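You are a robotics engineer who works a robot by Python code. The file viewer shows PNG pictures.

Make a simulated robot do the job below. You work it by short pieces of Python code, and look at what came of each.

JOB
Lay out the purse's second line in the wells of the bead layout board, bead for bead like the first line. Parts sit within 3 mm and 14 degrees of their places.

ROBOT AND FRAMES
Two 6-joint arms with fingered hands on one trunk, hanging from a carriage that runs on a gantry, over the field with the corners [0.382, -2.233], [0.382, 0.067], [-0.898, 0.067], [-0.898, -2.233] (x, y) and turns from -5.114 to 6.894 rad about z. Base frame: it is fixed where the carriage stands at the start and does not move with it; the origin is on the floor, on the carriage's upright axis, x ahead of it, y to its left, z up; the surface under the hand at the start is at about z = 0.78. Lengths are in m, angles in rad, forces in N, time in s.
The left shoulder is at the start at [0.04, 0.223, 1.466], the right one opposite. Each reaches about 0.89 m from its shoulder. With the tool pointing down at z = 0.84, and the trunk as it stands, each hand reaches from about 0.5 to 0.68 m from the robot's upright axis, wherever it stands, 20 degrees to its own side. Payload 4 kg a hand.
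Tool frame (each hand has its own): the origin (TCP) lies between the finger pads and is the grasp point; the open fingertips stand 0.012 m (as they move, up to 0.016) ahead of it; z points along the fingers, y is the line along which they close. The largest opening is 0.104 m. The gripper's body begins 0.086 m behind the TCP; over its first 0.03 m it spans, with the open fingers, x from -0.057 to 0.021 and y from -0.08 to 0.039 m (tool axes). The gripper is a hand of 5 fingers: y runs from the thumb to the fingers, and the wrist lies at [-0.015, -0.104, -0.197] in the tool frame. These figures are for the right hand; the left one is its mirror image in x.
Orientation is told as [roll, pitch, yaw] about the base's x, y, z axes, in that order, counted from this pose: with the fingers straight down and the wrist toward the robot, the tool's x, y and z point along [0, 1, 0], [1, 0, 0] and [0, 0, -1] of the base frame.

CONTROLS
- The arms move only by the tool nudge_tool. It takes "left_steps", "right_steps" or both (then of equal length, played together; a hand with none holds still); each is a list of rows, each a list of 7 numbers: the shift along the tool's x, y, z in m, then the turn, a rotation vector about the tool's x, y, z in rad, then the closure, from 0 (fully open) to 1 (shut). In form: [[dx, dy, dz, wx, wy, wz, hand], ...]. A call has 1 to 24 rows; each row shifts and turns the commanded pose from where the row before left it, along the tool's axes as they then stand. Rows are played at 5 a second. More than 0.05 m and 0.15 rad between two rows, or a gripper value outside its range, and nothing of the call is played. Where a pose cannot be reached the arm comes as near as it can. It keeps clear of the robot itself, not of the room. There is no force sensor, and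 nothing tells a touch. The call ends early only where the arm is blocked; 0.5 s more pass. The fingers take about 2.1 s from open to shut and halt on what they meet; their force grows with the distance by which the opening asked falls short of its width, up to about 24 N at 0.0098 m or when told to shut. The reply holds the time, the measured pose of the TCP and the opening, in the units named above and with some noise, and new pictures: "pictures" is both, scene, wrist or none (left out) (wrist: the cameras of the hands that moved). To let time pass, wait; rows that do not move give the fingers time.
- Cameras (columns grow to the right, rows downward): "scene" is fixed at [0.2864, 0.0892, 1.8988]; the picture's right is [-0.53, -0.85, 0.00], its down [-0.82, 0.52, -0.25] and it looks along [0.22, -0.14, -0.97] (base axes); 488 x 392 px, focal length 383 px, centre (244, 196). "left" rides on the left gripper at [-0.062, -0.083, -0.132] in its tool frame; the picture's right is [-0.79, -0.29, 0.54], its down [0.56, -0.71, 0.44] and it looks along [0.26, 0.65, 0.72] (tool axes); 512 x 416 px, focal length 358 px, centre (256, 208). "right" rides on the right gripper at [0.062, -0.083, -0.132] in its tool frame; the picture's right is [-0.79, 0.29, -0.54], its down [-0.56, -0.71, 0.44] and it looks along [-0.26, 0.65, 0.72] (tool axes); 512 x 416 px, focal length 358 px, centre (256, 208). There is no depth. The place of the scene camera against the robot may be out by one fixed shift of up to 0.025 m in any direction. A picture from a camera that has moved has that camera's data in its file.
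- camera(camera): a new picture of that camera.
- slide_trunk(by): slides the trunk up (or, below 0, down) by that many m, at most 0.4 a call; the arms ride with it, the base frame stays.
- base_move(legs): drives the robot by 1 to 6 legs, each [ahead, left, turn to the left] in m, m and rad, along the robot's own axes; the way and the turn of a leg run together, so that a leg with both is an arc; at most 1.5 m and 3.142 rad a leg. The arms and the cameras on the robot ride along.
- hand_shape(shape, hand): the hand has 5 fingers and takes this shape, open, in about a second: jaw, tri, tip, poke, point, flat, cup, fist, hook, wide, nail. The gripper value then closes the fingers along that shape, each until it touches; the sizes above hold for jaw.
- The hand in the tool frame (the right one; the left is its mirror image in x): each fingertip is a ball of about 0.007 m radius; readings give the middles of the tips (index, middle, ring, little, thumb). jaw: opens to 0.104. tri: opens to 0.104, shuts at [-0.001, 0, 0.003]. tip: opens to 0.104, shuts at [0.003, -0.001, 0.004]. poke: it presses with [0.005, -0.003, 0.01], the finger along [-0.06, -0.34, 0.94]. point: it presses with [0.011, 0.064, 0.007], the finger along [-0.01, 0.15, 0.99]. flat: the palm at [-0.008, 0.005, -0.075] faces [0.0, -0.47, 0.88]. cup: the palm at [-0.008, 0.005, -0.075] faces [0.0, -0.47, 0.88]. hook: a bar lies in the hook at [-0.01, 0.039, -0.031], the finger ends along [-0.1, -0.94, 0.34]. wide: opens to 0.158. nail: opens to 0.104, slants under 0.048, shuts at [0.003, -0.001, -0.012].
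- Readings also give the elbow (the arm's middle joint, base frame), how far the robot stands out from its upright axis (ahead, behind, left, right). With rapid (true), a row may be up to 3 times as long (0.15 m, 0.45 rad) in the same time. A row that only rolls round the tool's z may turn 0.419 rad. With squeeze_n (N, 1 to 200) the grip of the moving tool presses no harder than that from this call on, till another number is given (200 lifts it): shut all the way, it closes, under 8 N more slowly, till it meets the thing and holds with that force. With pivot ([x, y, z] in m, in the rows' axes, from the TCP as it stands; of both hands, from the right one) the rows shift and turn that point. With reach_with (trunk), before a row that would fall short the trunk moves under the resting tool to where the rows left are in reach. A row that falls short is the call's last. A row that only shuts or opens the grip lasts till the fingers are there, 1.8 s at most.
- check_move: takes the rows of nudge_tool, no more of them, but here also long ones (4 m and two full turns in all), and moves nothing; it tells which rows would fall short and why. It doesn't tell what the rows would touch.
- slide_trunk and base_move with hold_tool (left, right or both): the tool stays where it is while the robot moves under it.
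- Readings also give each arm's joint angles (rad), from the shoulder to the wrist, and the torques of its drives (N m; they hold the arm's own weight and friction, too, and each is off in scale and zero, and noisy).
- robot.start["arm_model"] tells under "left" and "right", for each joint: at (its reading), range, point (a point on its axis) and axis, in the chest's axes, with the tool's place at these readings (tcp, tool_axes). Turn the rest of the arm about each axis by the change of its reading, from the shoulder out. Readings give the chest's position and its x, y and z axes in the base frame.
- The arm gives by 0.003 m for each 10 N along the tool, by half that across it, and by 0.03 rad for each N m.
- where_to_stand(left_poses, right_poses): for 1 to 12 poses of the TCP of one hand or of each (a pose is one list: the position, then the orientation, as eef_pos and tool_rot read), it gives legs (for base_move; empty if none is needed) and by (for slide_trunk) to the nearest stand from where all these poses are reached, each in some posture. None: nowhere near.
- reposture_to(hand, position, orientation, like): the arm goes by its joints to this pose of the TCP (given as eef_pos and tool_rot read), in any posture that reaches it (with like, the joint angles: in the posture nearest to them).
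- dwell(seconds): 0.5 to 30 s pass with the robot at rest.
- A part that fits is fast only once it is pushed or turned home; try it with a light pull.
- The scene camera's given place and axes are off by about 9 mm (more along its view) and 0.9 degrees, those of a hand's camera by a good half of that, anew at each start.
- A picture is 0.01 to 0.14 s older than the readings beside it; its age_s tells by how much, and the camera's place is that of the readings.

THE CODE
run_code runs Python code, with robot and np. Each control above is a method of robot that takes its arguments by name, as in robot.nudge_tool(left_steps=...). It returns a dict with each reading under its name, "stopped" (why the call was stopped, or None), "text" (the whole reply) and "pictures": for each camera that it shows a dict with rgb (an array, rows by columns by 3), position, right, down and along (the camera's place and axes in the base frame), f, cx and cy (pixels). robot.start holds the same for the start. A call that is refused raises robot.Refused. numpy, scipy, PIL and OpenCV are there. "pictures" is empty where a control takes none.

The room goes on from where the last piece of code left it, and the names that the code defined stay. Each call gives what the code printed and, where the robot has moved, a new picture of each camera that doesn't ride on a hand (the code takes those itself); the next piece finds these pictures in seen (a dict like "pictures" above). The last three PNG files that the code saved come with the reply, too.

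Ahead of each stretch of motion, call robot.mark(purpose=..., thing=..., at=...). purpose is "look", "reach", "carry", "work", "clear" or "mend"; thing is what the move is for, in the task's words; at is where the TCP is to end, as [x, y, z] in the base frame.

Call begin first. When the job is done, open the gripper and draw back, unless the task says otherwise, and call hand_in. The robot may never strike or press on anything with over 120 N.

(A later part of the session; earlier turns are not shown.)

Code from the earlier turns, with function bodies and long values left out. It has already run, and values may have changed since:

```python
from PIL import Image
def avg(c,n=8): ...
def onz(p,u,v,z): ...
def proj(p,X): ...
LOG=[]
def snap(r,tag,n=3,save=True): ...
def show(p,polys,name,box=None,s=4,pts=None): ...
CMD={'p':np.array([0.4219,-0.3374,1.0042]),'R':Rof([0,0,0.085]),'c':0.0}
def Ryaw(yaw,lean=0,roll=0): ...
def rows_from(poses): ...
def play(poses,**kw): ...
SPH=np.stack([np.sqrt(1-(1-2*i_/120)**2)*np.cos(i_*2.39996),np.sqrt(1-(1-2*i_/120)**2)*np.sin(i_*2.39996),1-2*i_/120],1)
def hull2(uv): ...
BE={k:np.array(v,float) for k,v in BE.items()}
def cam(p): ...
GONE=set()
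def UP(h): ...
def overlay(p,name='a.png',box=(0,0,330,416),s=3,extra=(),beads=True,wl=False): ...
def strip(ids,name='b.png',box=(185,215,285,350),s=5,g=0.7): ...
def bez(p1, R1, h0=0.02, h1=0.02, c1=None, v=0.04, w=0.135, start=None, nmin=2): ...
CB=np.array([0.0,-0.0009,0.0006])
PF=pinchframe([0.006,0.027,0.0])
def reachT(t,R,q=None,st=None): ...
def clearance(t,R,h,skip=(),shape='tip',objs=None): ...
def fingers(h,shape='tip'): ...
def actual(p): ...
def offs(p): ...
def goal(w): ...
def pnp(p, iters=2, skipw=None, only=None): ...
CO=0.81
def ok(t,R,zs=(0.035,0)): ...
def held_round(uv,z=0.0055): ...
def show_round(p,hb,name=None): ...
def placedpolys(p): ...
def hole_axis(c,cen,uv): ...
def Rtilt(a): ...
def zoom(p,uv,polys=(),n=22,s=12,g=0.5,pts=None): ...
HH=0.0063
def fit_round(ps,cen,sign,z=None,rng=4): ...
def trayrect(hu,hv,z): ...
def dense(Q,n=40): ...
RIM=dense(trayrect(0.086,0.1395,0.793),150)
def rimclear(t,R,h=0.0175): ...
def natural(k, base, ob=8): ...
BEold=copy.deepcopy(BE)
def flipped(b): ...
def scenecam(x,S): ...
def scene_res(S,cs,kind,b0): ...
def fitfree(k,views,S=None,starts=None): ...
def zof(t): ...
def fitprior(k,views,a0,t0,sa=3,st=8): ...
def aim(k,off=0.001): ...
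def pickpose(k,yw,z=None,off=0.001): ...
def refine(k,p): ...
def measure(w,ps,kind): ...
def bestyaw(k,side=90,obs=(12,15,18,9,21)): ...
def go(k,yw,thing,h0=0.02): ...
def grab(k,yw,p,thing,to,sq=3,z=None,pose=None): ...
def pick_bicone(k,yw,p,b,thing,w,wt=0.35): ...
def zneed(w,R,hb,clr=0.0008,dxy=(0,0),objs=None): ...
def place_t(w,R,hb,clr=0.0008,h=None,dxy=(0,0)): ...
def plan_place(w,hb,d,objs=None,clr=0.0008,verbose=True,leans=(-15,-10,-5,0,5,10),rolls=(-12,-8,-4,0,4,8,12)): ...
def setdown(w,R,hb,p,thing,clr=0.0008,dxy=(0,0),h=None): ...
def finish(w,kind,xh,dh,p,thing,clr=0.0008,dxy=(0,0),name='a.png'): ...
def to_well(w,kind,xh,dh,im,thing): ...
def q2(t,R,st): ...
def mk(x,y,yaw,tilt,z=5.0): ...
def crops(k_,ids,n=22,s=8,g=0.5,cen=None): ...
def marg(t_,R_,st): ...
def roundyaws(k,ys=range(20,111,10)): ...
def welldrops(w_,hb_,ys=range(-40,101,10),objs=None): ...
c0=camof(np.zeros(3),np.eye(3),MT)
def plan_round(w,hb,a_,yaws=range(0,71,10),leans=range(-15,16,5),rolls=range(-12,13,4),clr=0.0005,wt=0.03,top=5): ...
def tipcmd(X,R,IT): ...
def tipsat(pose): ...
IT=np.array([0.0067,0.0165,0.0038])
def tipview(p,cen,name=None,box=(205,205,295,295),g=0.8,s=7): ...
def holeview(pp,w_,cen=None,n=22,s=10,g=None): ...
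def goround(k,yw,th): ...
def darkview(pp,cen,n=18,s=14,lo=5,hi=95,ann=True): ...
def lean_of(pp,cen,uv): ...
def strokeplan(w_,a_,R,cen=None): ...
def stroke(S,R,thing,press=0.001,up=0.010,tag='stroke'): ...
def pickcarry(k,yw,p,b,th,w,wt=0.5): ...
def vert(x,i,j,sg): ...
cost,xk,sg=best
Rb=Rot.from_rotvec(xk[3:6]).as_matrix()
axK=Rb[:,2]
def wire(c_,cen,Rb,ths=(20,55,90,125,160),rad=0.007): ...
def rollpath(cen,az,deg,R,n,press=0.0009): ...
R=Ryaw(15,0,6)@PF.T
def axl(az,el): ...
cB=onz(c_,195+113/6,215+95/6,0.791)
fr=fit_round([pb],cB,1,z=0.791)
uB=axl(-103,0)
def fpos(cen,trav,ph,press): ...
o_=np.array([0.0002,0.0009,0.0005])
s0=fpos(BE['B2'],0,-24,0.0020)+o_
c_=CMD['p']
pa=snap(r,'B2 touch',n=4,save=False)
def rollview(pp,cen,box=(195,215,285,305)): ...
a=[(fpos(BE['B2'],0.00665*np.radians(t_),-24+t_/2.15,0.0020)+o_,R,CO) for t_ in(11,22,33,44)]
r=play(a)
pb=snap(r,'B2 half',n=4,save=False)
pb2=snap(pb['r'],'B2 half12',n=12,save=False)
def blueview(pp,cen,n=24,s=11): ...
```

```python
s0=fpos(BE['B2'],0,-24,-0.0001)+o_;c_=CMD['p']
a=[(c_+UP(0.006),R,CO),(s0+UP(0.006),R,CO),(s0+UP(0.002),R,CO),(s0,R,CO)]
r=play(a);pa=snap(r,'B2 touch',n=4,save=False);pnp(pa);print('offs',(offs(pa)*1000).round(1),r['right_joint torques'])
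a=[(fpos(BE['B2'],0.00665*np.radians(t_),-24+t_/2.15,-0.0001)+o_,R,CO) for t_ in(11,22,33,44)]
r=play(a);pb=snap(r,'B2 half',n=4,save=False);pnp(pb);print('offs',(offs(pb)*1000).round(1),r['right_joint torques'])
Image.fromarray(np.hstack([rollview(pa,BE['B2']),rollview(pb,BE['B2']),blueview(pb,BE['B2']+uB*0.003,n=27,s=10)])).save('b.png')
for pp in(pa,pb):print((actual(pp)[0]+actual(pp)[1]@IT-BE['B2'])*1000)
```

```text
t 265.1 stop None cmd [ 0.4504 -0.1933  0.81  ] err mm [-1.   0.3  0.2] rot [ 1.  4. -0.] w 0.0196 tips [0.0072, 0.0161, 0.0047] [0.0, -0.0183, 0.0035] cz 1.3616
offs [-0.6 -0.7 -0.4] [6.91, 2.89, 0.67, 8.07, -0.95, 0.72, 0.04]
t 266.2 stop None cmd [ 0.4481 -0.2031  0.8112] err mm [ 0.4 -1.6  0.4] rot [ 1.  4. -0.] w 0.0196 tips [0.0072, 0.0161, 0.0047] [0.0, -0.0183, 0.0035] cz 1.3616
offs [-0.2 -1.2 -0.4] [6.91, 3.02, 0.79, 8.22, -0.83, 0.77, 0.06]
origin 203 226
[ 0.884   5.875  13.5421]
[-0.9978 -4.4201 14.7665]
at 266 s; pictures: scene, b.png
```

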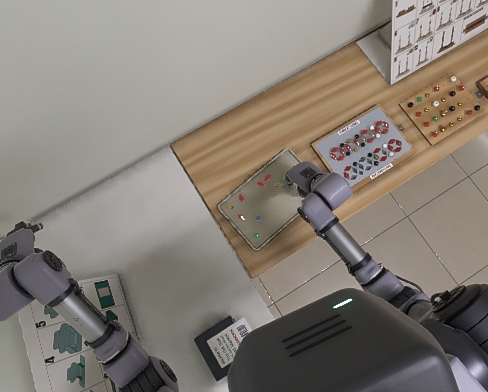

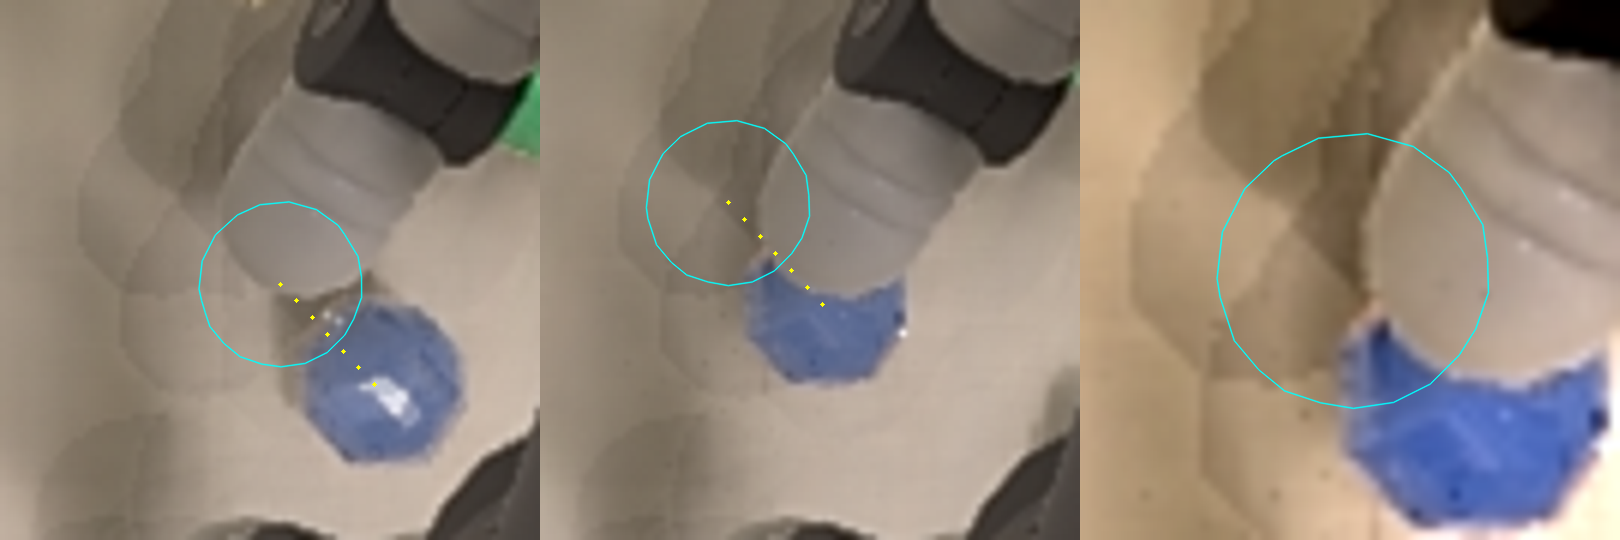

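```python
c_=cam(pa);cB=onz(c_,195+384/6,215+383/6,0.7912);print(cB,BEold['B2'])
pb2=snap(pb['r'],'B2 now12',n=12,save=False);pnp(pb2);cB2=onz(cam(pb2),195+286/6,215+304/6,0.7912);print(cB2)
iB=[i for i,pp in enumerate(LOG) if pp['tag']=='K1 hover'][-1]
def bv(pp,cen):
    c_=cam(pp);uv=proj(c_,cen);n=20;u0,v0=int(uv[0])-n,int(uv[1])-n
    q=dict(pp);q['rgb']=255*np.clip((pp['rgb']-30)/130,0,1)
    return show(q,[],None,(u0,v0,u0+2*n,v0+2*n),11,[proj(c_,cen+UP(HH)),proj(c_,cen-UP(HH))])
Image.fromarray(np.hstack([bv(pa,cB),bv(pb2,cB2),bv(LOG[39],BEold['B2']),bv(LOG[iB],BE['B1'])])).save('b.png')
```

```text
[ 0.4625 -0.2059  0.7912] [ 0.4599 -0.2078  0.7911]
[ 0.462  -0.2054  0.7912]
at 266 s; pictures: b.png
```

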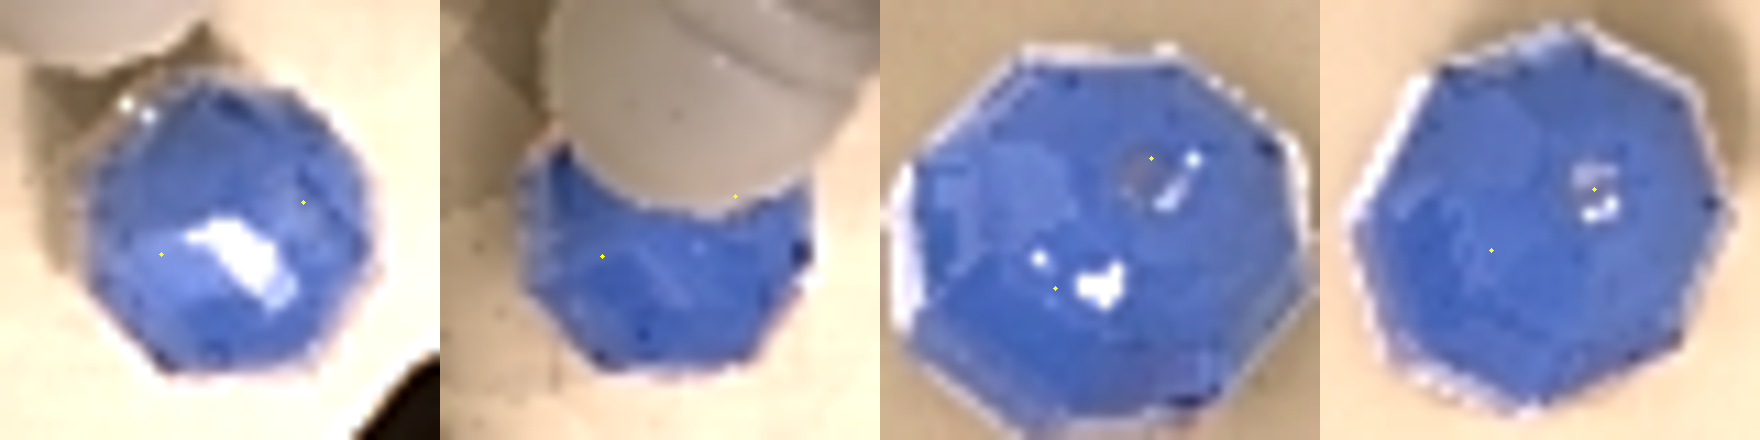

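```python
BE['B2']=np.r_[0.4622,-0.2056,0.7912];k='K4';w='n1';th='black round bead'
PMK=np.array([0.0028,-0.0014,0.0036])
def leanpose(k,yaw,lean,z=0.7922):
    R_=Ryaw(yaw,lean)@PF.T;return np.r_[BE[k][:2],z]-R_@PMK-CB,R_
for L_ in(35,40,44):
    t_,R_=leanpose('K4',-17.6,L_);print(L_,t_,'up',(-R_[:,2]).round(2),'hole in tool',(R_.T@axK).round(2),clearance(t_,R_,0.0175,['K4']),rimclear(t_,R_),ok(t_,R_),'cam',(t_+R_@[0.062,-0.083,-0.132]).round(3),'wrist',(t_+R_@[-0.015,-0.104,-0.197]).round(3),'body',[(t_+R_@[x_,y_,-0.086])[2].round(3) for x_ in(0.024,) for y_ in(-0.08,0.039)],reachT(t_,R_)[:2])
print('rim z',RIM[:,2].max(),RIM[:,0].min(),RIM[:,0].max(),RIM[:,1].min(),RIM[:,1].max())
t_,R_=leanpose('K4',-17.6,42);a_=R_.T@axK;hb_=R_.T@(BE['K4']-t_-CB);print(hb_)
R2=plan_round('n1',hb_,a_,yaws=range(-30,41,10),leans=range(-22,-9,2),rolls=(-4,0,4),top=6)
```

```text
35 [ 0.4638 -0.2434  0.7928] up [-0.17 -0.55  0.82] hole in tool [ 0.97 -0.22  0.12] (np.float64(17.2), 'B2') 9.2 ok cam [ 0.396 -0.234  0.946] wrist [ 0.332 -0.313  0.959] body [np.float64(0.887), np.float64(0.872)] (np.True_, np.float64(0.0963706543131304))
40 [ 0.4638 -0.2435  0.7924] up [-0.19 -0.61  0.77] hole in tool [ 0.96 -0.21  0.2 ] (np.float64(16.9), 'B2') 7.9 ok cam [ 0.392 -0.247  0.944] wrist [ 0.327 -0.327  0.948] body [np.float64(0.885), np.float64(0.868)] (np.True_, np.float64(0.08329342893355551))
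44 [ 0.4637 -0.2436  0.7921] up [-0.21 -0.66  0.72] hole in tool [ 0.94 -0.21  0.27] (np.float64(16.7), 'B2') 6.9 ok cam [ 0.389 -0.257  0.942] wrist [ 0.324 -0.337  0.939] body [np.float64(0.882), np.float64(0.864)] (np.True_, np.float64(0.07292884084788324))
rim z 0.793 0.3600434778151425 0.5738819798251098 -0.2831208178696095 0.019508636688922554
[ 0.002  -0.0012  0.0045]
[10.0, -22.0, 0.0, 54.2, 5.7] 0.089
[20.0, -22.0, 0.0, 54.2, 5.7] 0.076
[0.0, -22.0, 0.0, 54.2, 5.7] 0.103
[30.0, -22.0, 0.0, 54.2, 5.7] 0.066
[-10.0, -22.0, 0.0, 54.2, 5.7] 0.114
[10.0, -22.0, 4.0, 54.3, 6.2] 0.106
at 266 s; pictures: scene
```

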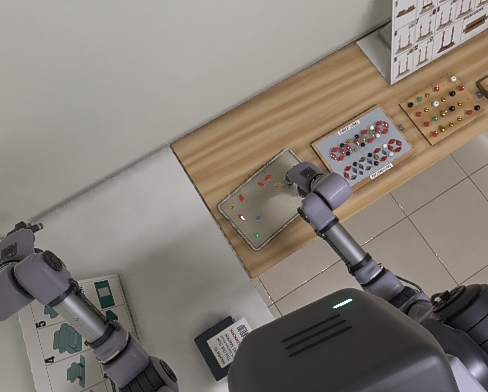

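```python
for L_ in(-35,-40,-44):
    t_,R_=leanpose('K4',-17.6,L_);print(L_,t_,'up',(-R_[:,2]).round(2),'hole in tool',(R_.T@axK).round(2),clearance(t_,R_,0.0175,['K4']),rimclear(t_,R_),ok(t_,R_),'cam',(t_+R_@[0.062,-0.083,-0.132]).round(3),'wrist',(t_+R_@[-0.015,-0.104,-0.197]).round(3),'body',[(t_+R_@[x_,y_,-0.086])[2].round(3) for x_ in(0.024,) for y_ in(-0.08,0.039)],reachT(t_,R_))
t_,R_=leanpose('K4',-17.6,-42);a_=R_.T@axK;hb_=R_.T@(BE['K4']-t_-CB);print(hb_)
R2=plan_round('n1',hb_,a_,yaws=range(-30,41,10),leans=range(10,21,2),rolls=(-4,0,4),top=6)
```

```text
-35 [ 0.465  -0.2395  0.7963] up [0.17 0.55 0.82] hole in tool [ 0.44 -0.1  -0.89] (np.float64(11.4), 'B2') 16.8 ok cam [ 0.443 -0.086  0.859] wrist [ 0.401 -0.094  0.953] body [np.float64(0.843), np.float64(0.858)] (np.True_, np.float64(0.11074138166982579), array([ 0.0197, -0.1127,  0.    ,  1.2564, -1.1339, -1.124 ,  0.8655]))
-40 [ 0.4652 -0.2391  0.7963] up [0.19 0.61 0.77] hole in tool [ 0.36 -0.08 -0.93] (np.float64(10.2), 'B2') 16.3 ok cam [ 0.445 -0.08   0.847] wrist [ 0.405 -0.081  0.942] body [np.float64(0.836), np.float64(0.853)] (np.True_, np.float64(0.10888325394570379), array([ 0.0445, -0.1234,  0.    ,  1.181 , -1.2296, -1.1511,  0.8955]))
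-44 [ 0.4653 -0.2388  0.7963] up [0.21 0.66 0.72] hole in tool [ 0.3  -0.07 -0.95] (np.float64(9.1), 'B2') 16.0 ok cam [ 0.446 -0.077  0.837] wrist [ 0.408 -0.071  0.933] body [np.float64(0.83), np.float64(0.848)] (np.True_, np.float64(0.10653714451436758), array([ 0.066 , -0.1297,  0.    ,  1.1164, -1.3021, -1.1766,  0.9207]))
[ 0.0036 -0.0016  0.0045]
[20.0, 18.0, 0.0, 1.8, 5.6] 0.061
[10.0, 18.0, 0.0, 1.8, 5.6] 0.054
[20.0, 20.0, 0.0, 0.2, 5.7] 0.063
[10.0, 20.0, 0.0, 0.2, 5.7] 0.053
[20.0, 16.0, 0.0, 3.8, 5.5] 0.059
[30.0, 18.0, 0.0, 1.8, 5.6] 0.072
at 266 s; pictures: scene
```

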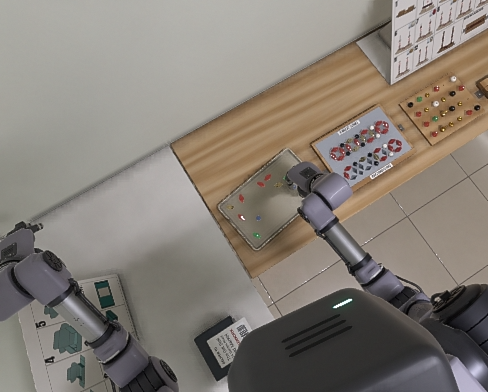

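```python
def lowest(t_,R_,h=0.0175):
    F=fingers(h);return ((F[:,:3]@R_.T+t_+CB)[:,2]-F[:,3])
lo0=lowest(*pickpose('K4',0,0.7951));n_=len(lo0);print(lo0.min())
t_,R_=leanpose('K4',-17.6,-40);lo=lowest(t_,R_);print(lo.min(),lo.argmin(),lo0.argmin())
tK=t_+UP(lo0.min()-lo.min());RK=R_;print(tK,(tK+CB+RK@PMK))
robot.mark(purpose='reach',thing=th,at=[float(v) for v in tK])
a=[(CMD['p']+UP(0.006),CMD['R'],CO)];a+=bez(tK+UP(0.02),RK,0.02,0.015,v=0.03,start=a[0])
print([ (round(float(clearance(t1,R1,0.0175)[0]))) for t1,R1,_ in a])
assert 'every row' in robot.check_move(right_steps=rows_from(a+[(tK,RK,CO)]))['text']
r=play(a);p=snap(r,'K4 lean hover',n=8,save=False);pnp(p);print('offs',(offs(p)*1000).round(1),list(p['ob']),len(p['we']))
c_=cam(p);Image.fromarray(np.hstack([zoom(p,proj(c_,BE['K4']),wire(c_,xk[:3],Rb,ths=(20,48,76,104,132,160)),n=27,s=10,g=0.6),zoom(p,proj(c_,BE['B2']),[hull2(proj(c_,BE['B2']+SPH*0.007))],n=27,s=10,g=0.9,pts=[proj(c_,BE['B2']+UP(HH)),proj(c_,BE['B2']-UP(HH))]),overlay(p,None,box=(100,130,370,400),s=2)])).save('b.png')
```

```text
0.7835000000000001
0.7825800977076323 42 12
[ 0.4652 -0.2391  0.7972] [ 0.4644 -0.2398  0.7931]
[7, 11, 15, 19, 24, 21, 19, 16, 14]
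t 268.5 stop None cmd [ 0.4652 -0.2391  0.8172] err mm [ 0.4 -0.4  0.6] rot [1. 5. 3.] w 0.0196 tips [0.0072, 0.0161, 0.0047] [0.0, -0.0183, 0.0035] cz 1.3617
offs [ 0.6 -0.6 -0.4] ['R4', 'G3', 'K4', 'B2', 'V1'] 14
at 268 s; pictures: scene, b.png
```

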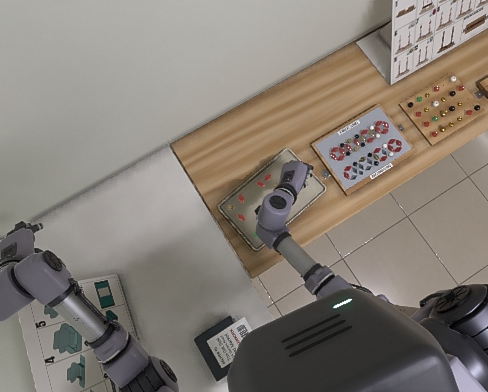

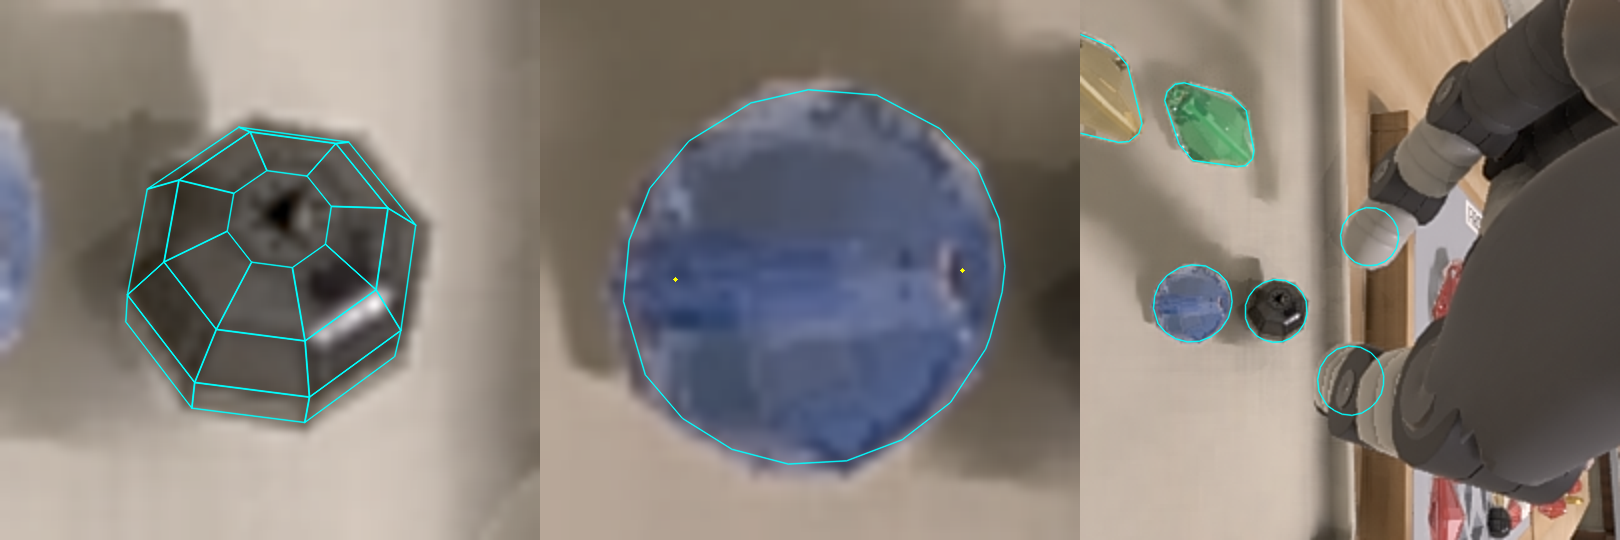

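```python
q,p=grab(k,-17.6,p,th,w,sq=4,pose=(tK-UP(0.0006),RK))
strip((-3,-2,-1),box=(205,235,285,335),s=7,g=0.55)
```

```text
t 269.3 stop None cmd [ 0.4647 -0.2386  0.7968] err mm [-1.2 -0.7  1.3] rot [3. 3. 1.] w 0.0196 tips [0.0072, 0.0161, 0.0047] [0.0, -0.0183, 0.0035] cz 1.3617
elbow 6.3 7.28
t 270.3 stop None cmd [ 0.4647 -0.2386  0.7968] err mm [-0.8 -1.2  1.4] rot [ 3. -2.  1.] w 0.0103 tips [0.0061, 0.0106, 0.0051] [0.0003, -0.0133, 0.0031] cz 1.3616
t 271.4 stop None cmd [ 0.4647 -0.2386  0.8148] err mm [-1.1 -1.2 -1.3] rot [4. 5. 3.] w 0.0078 tips [0.0061, 0.0106, 0.0051] [0.0003, -0.0133, 0.0031] cz 1.3616
at 271 s; pictures: scene, b.png
```

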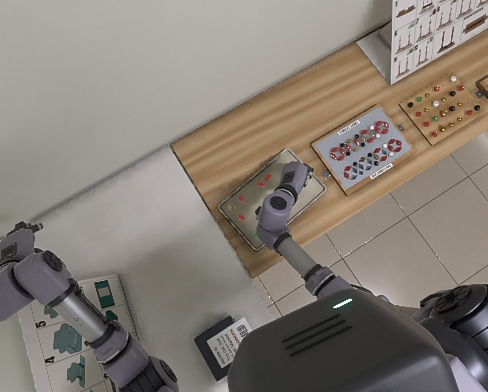

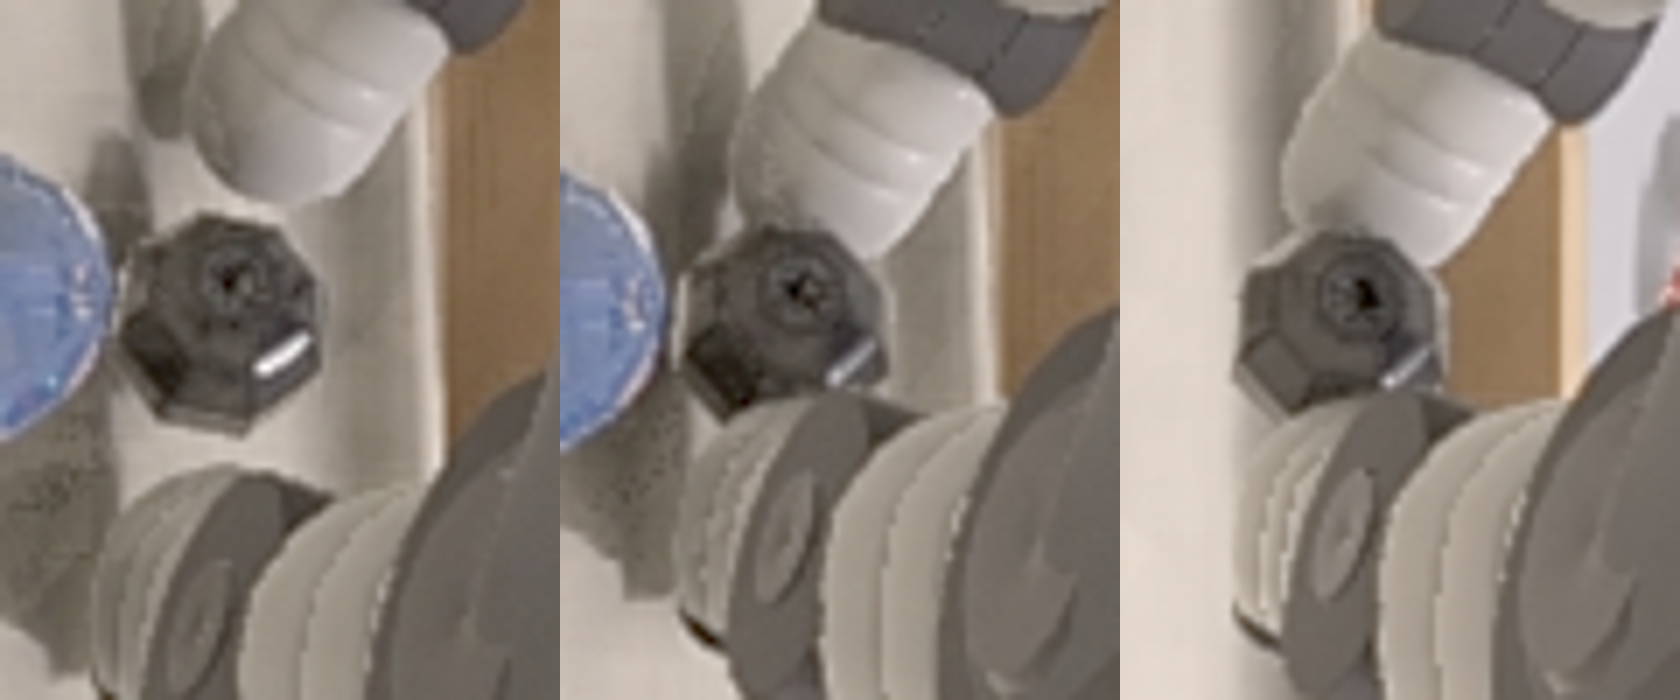

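```python
pnp(q);tq,Rq=actual(q);hl=Rq.T@(BE['K4']-tq);print('from the floor',hl*1000,proj(c0,hl))
hb=held_round((236.6,282.1),float(np.clip(hl[2],0.004,0.0065)));a_=hole_axis(c0,hb,(238.8,277.0));print(hb,a_)
R=plan_round('n1',hb,a_,yaws=range(0,31,10),leans=range(10,21,2),rolls=(-8,-4,0,4,8),top=3)
t,drop=place_t(w,R,hb);robot.mark(purpose='carry',thing=th,at=[float(v) for v in t])
a=bez(t+UP(0.012),R,0.03,0.025,v=0.036,w=0.14);txt=robot.check_move(right_steps=rows_from(a+[(t,R,1.0)]))['text'];assert 'every row' in txt,txt
print(len(a),[round(float(x_[0][2]),3) for x_ in a])
r=play(a);p=snap(r,w+' hover',save=False);pnp(p);print('offs',(offs(p)*1000).round(1),len(p['ob']),len(p['we']))
Image.fromarray(np.hstack([show_round(LOG[-2],hb),show_round(p,hb)])).save('b.png')
strip((-2,-1),'a.png',box=(210,255,260,315),s=12,g=0.5)
```

```text
from the floor [ 5.0869 -1.4646  5.4992] [235.9866 281.7833]
[ 0.0048 -0.0014  0.0055] [ 0.3449 -0.1035 -0.9329]
[0.0, 18.0, 0.0, 3.4, 4.9] 0.056
[0.0, 16.0, 0.0, 5.3, 4.8] 0.06
[0.0, 20.0, 0.0, 1.8, 5.1] 0.053
9 [0.821, 0.828, 0.834, 0.837, 0.838, 0.836, 0.831, 0.825, 0.82]
t 273.7 stop None cmd [ 0.3907 -0.4081  0.8204] err mm [ 0.5 -0.4 -0.1] rot [ 1. -1.  1.] w 0.0071 tips [0.006, 0.0108, 0.005] [0.0003, -0.0133, 0.0031] cz 1.3617
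offs [ 0.3 -0.2 -1. ] 0 32
at 274 s; pictures: scene, b.png, a.png
```

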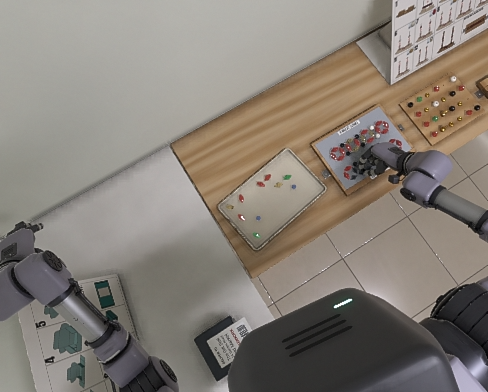

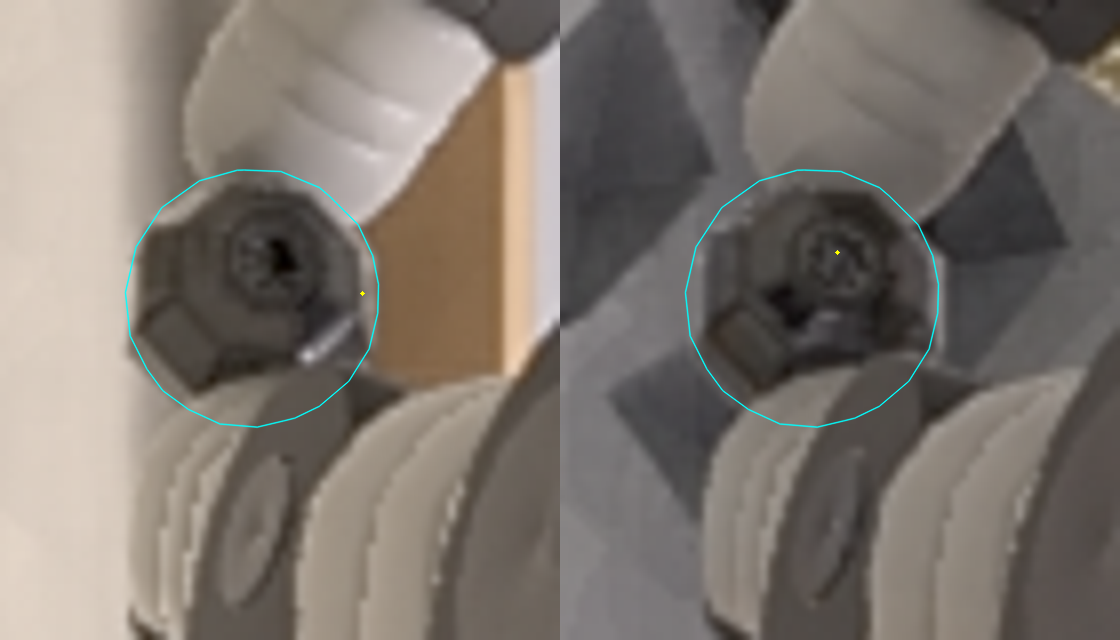

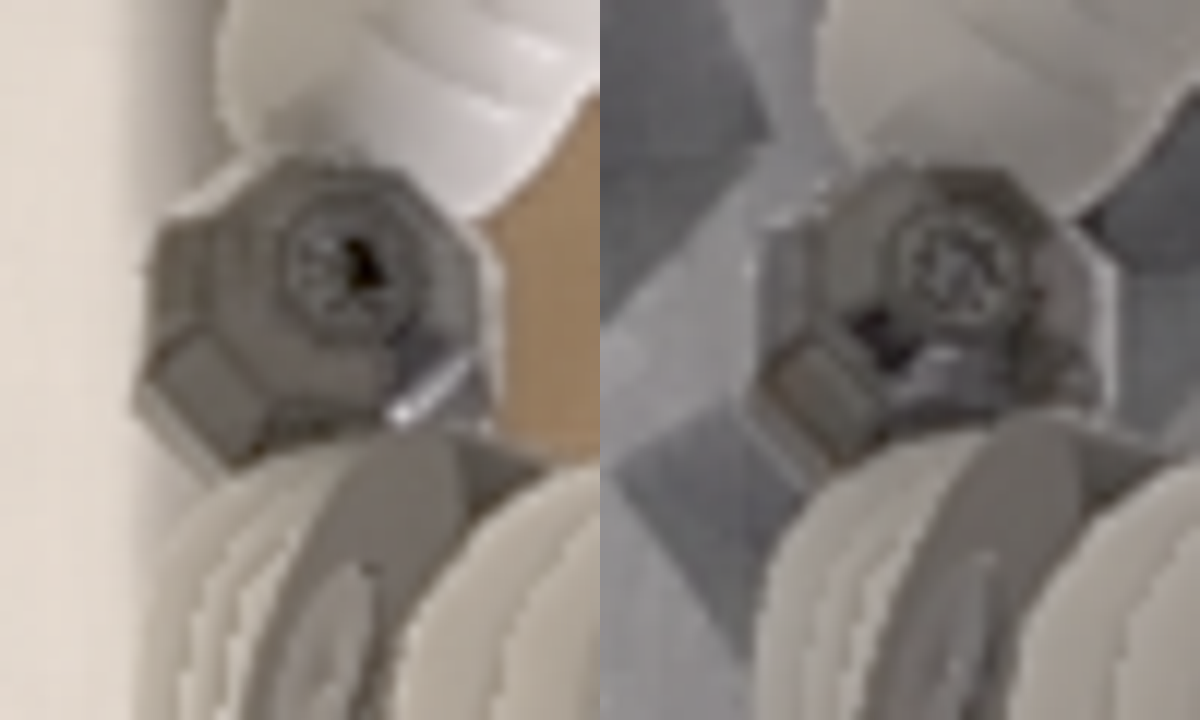

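```python
hb=held_round((237.8,282.4),0.0052);a_=hole_axis(c0,hb,(239.7,277.3));aw=R@a_;tl=np.degrees(np.arccos(aw[2]));print(hb,aw,tl)
dxy=aw[:2]/np.linalg.norm(aw[:2])*tl*0.00005
p=setdown(w,R,hb,p,th,clr=0.0003,dxy=tuple(dxy))
p=snap(p['r'],'n1 after12',n=12,save=False);pnp(p)
Image.fromarray(np.hstack([darkview(p,goal('n1'),s=12,ann=False),darkview(p,goal('n1'),s=12),overlay(p,None,wl=True,extra=placedpolys(p),box=(110,170,326,386),s=2)])).save('b.png')
```

```text
[ 0.0043 -0.0014  0.0052] [-0.03    0.0769  0.9966] 4.732399068862307
set [ 0.3905 -0.4072  0.8087] drop 4.9
t 274.8 stop None cmd [ 0.3905 -0.4072  0.8087] err mm [ 0.4 -1.5 -0.5] rot [2. 1. 0.] w 0.007 tips [0.006, 0.0108, 0.005] [0.0003, -0.0133, 0.0031] cz 1.3616
t 277.0 stop None cmd [ 0.3905 -0.4072  0.8387] err mm [ 0.7 -2.1  0.4] rot [0. 3. 1.] w 0.0213 tips [0.0065, 0.0169, 0.0042] [0.0001, -0.0187, 0.0033] cz 1.3616
origin 203 287 s 12
origin 203 287 s 12
at 277 s; pictures: scene, b.png
```

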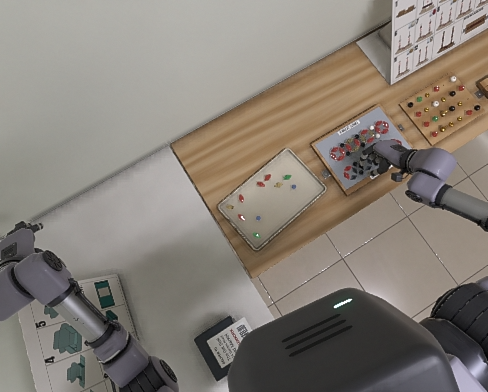

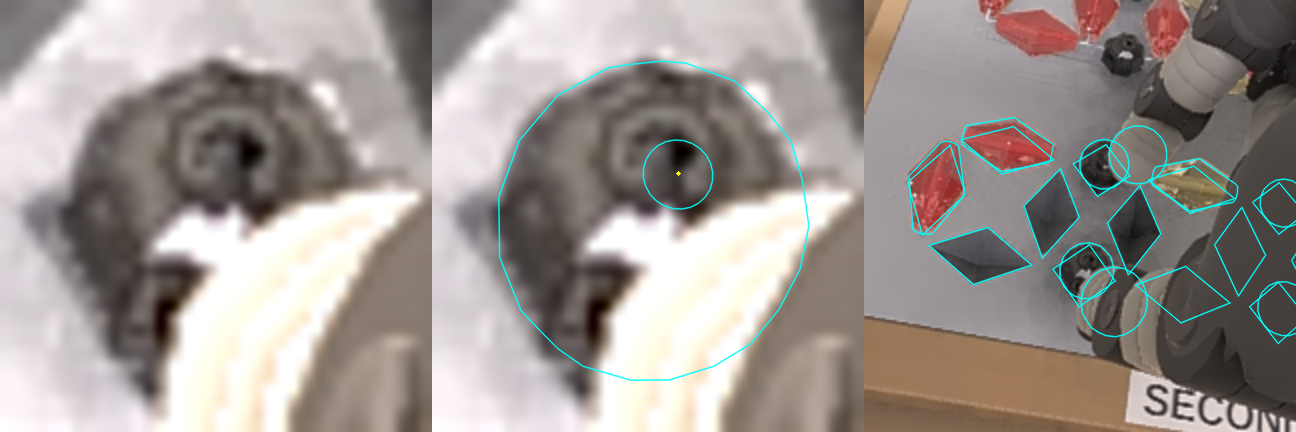

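```python
k='G3';w='N2';th='gold bicone bead'
yw=bestyaw(k,-90);print(yw)
p,b=go(k,yw,th)
```

```text
G3 [(np.float64(-25.2), np.float64(9.5), 'ok'), (np.float64(-28.2), np.float64(8.5), 'ok'), (np.float64(-31.2), np.float64(7.5), 'ok'), (np.float64(-22.2), np.float64(10.5), 'ok'), (np.float64(-34.2), np.float64(6.5), 'ok')]
-25.2
t 279.5 stop None cmd [ 0.4907 -0.171   0.8206] err mm [-0.3 -1.2 -0.4] rot [-2.  1.  2.] w 0.0213 tips [0.0065, 0.0169, 0.0042] [0.0001, -0.0187, 0.0033] cz 1.3617
offs [-0.3 -1.2 -0.2] n 2 own None None clear (np.float64(9.5), 'V1')
refine [0.1 0.2 0. ] 2.8 free [-0.   0.1  0. ] [76.5 -3.8] 12.6
at 279 s; pictures: scene, b.png
```

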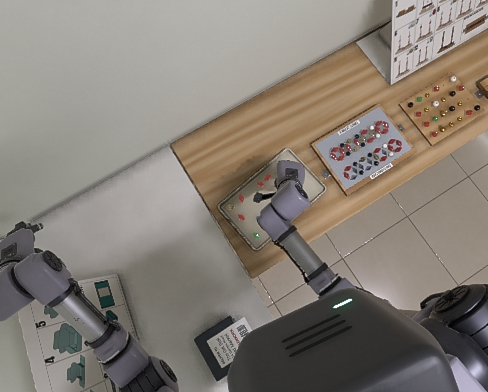

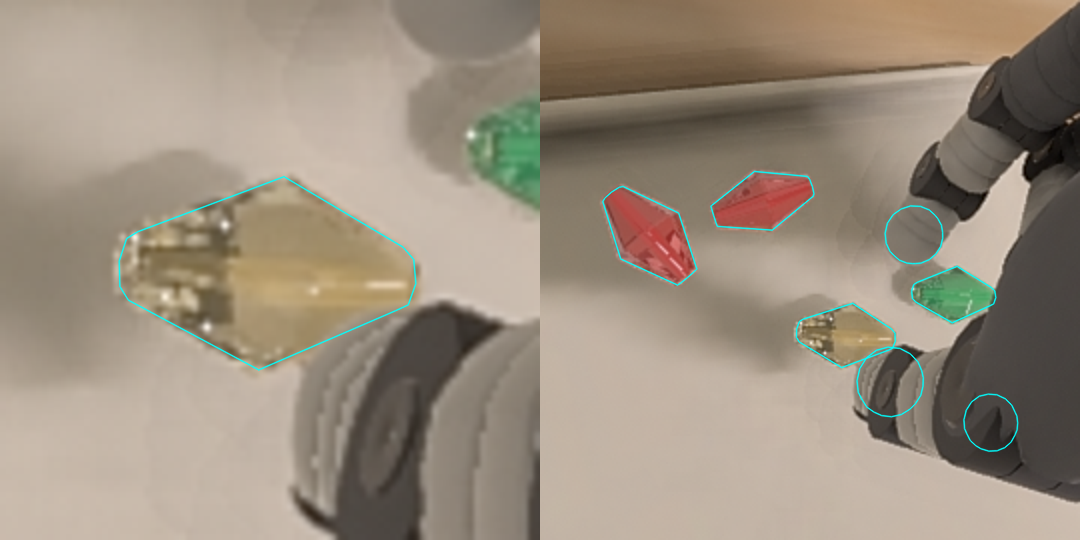

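```python
pG3=p
p,xh,dh,x1=pickcarry(k,yw,p,b,th,w)
```

```text
t 280.4 stop None cmd [ 0.491  -0.17    0.7967] err mm [ 0.1 -1.8  0.2] rot [-2.  1.  2.] w 0.0213 tips [0.0065, 0.0169, 0.0042] [0.0001, -0.0187, 0.0033] cz 1.3617
elbow 7.71 7.78
t 281.8 stop None cmd [ 0.491  -0.17    0.7967] err mm [-0.2 -1.5  0.1] rot [-2.  1.  2.] w 0.0112 tips [0.0074, 0.0135, 0.0039] [-0.0001, -0.0109, 0.0029] cz 1.3616
t 282.9 stop None cmd [ 0.491  -0.17    0.8147] err mm [-0.6 -0.5 -0.8] rot [-2.  1.  2.] w 0.0111 tips [0.0074, 0.0135, 0.0039] [-0.0001, -0.0109, 0.0029] cz 1.3616
before [ 2.6 -1.9  4.8] [-155.6   -2.4]
held [-0.2  1.7  5. ] [-155.7  -16.3  -57.4] cost 15.6
fit replaced
drop,yaw,lean,roll,dyaw,tilt [4.1, -19.0, 0.0, 0.0, 0.0, -2.0]
place [ 0.389  -0.4287  0.8085] drop 4.1
t 286.0 stop None cmd [ 0.389  -0.4287  0.8245] err mm [-0.6 -1.5 -0.9] rot [ 5.  0. -4.] w 0.0001 tips [0.0058, 0.0051, 0.0035] [-0.0004, -0.0038, 0.003] cz 1.3617
offs [-0.8 -1.  -1.4] 0 40
held [-19.  -24.6   5. ] [-265.    32.  -182.6] cost 0.0
at 286 s; pictures: scene, b.png
```

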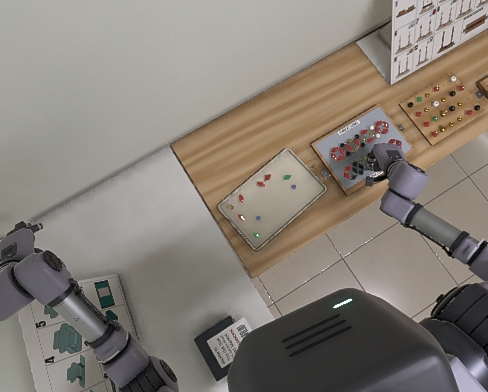

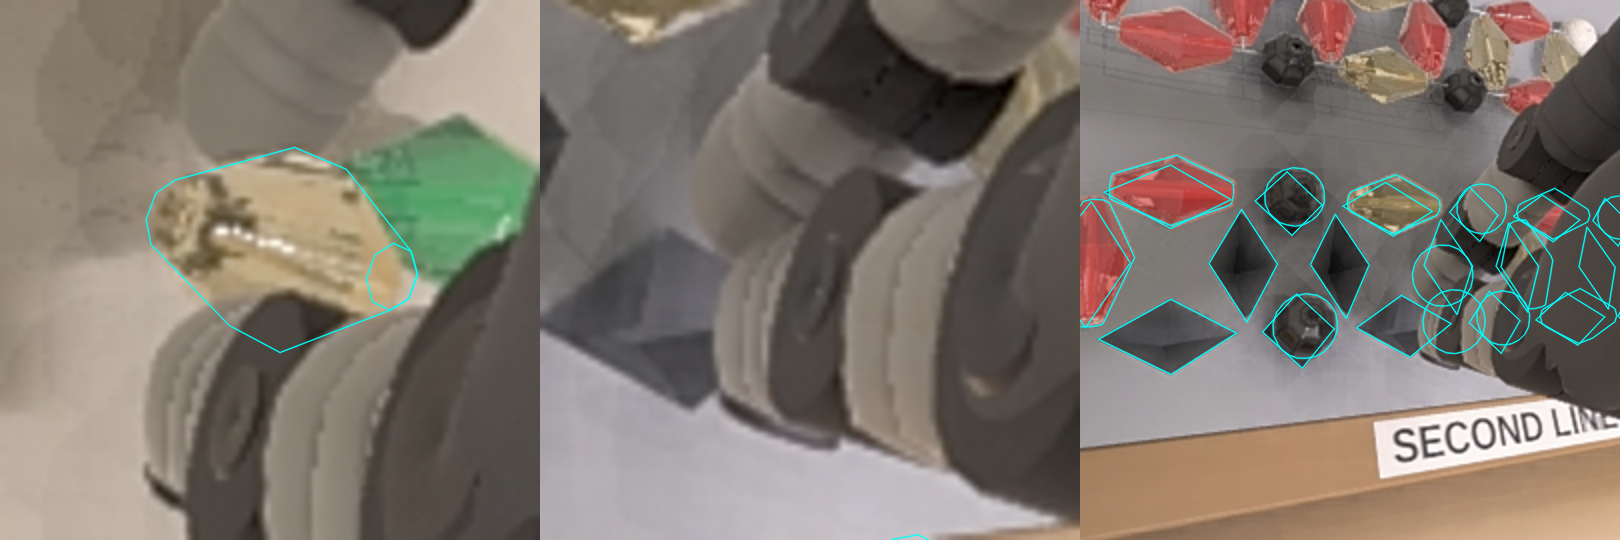

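```python
GONE.discard('G3')
ps=avg('scene',12);ph=snap(p['r'],'lost G3',n=6,save=False);pnp(ph)
Image.fromarray(np.clip(ps['rgb'][90:260,210:430],0,255).astype(np.uint8)).resize((220*7,170*7),Image.BICUBIC).save('b.png')
Image.fromarray(np.clip(ph['rgb'],0,255).astype(np.uint8)).resize((1280,1040),Image.BICUBIC).save('a.png')
ig=[i for i,pp in enumerate(LOG) if pp['tag']=='G3 down'][-1];strip((ig,ig+1,ig+2),'c.png',box=(195,235,295,335),s=5)
```

```text
at 288 s; pictures: b.png, a.png, c.png
```

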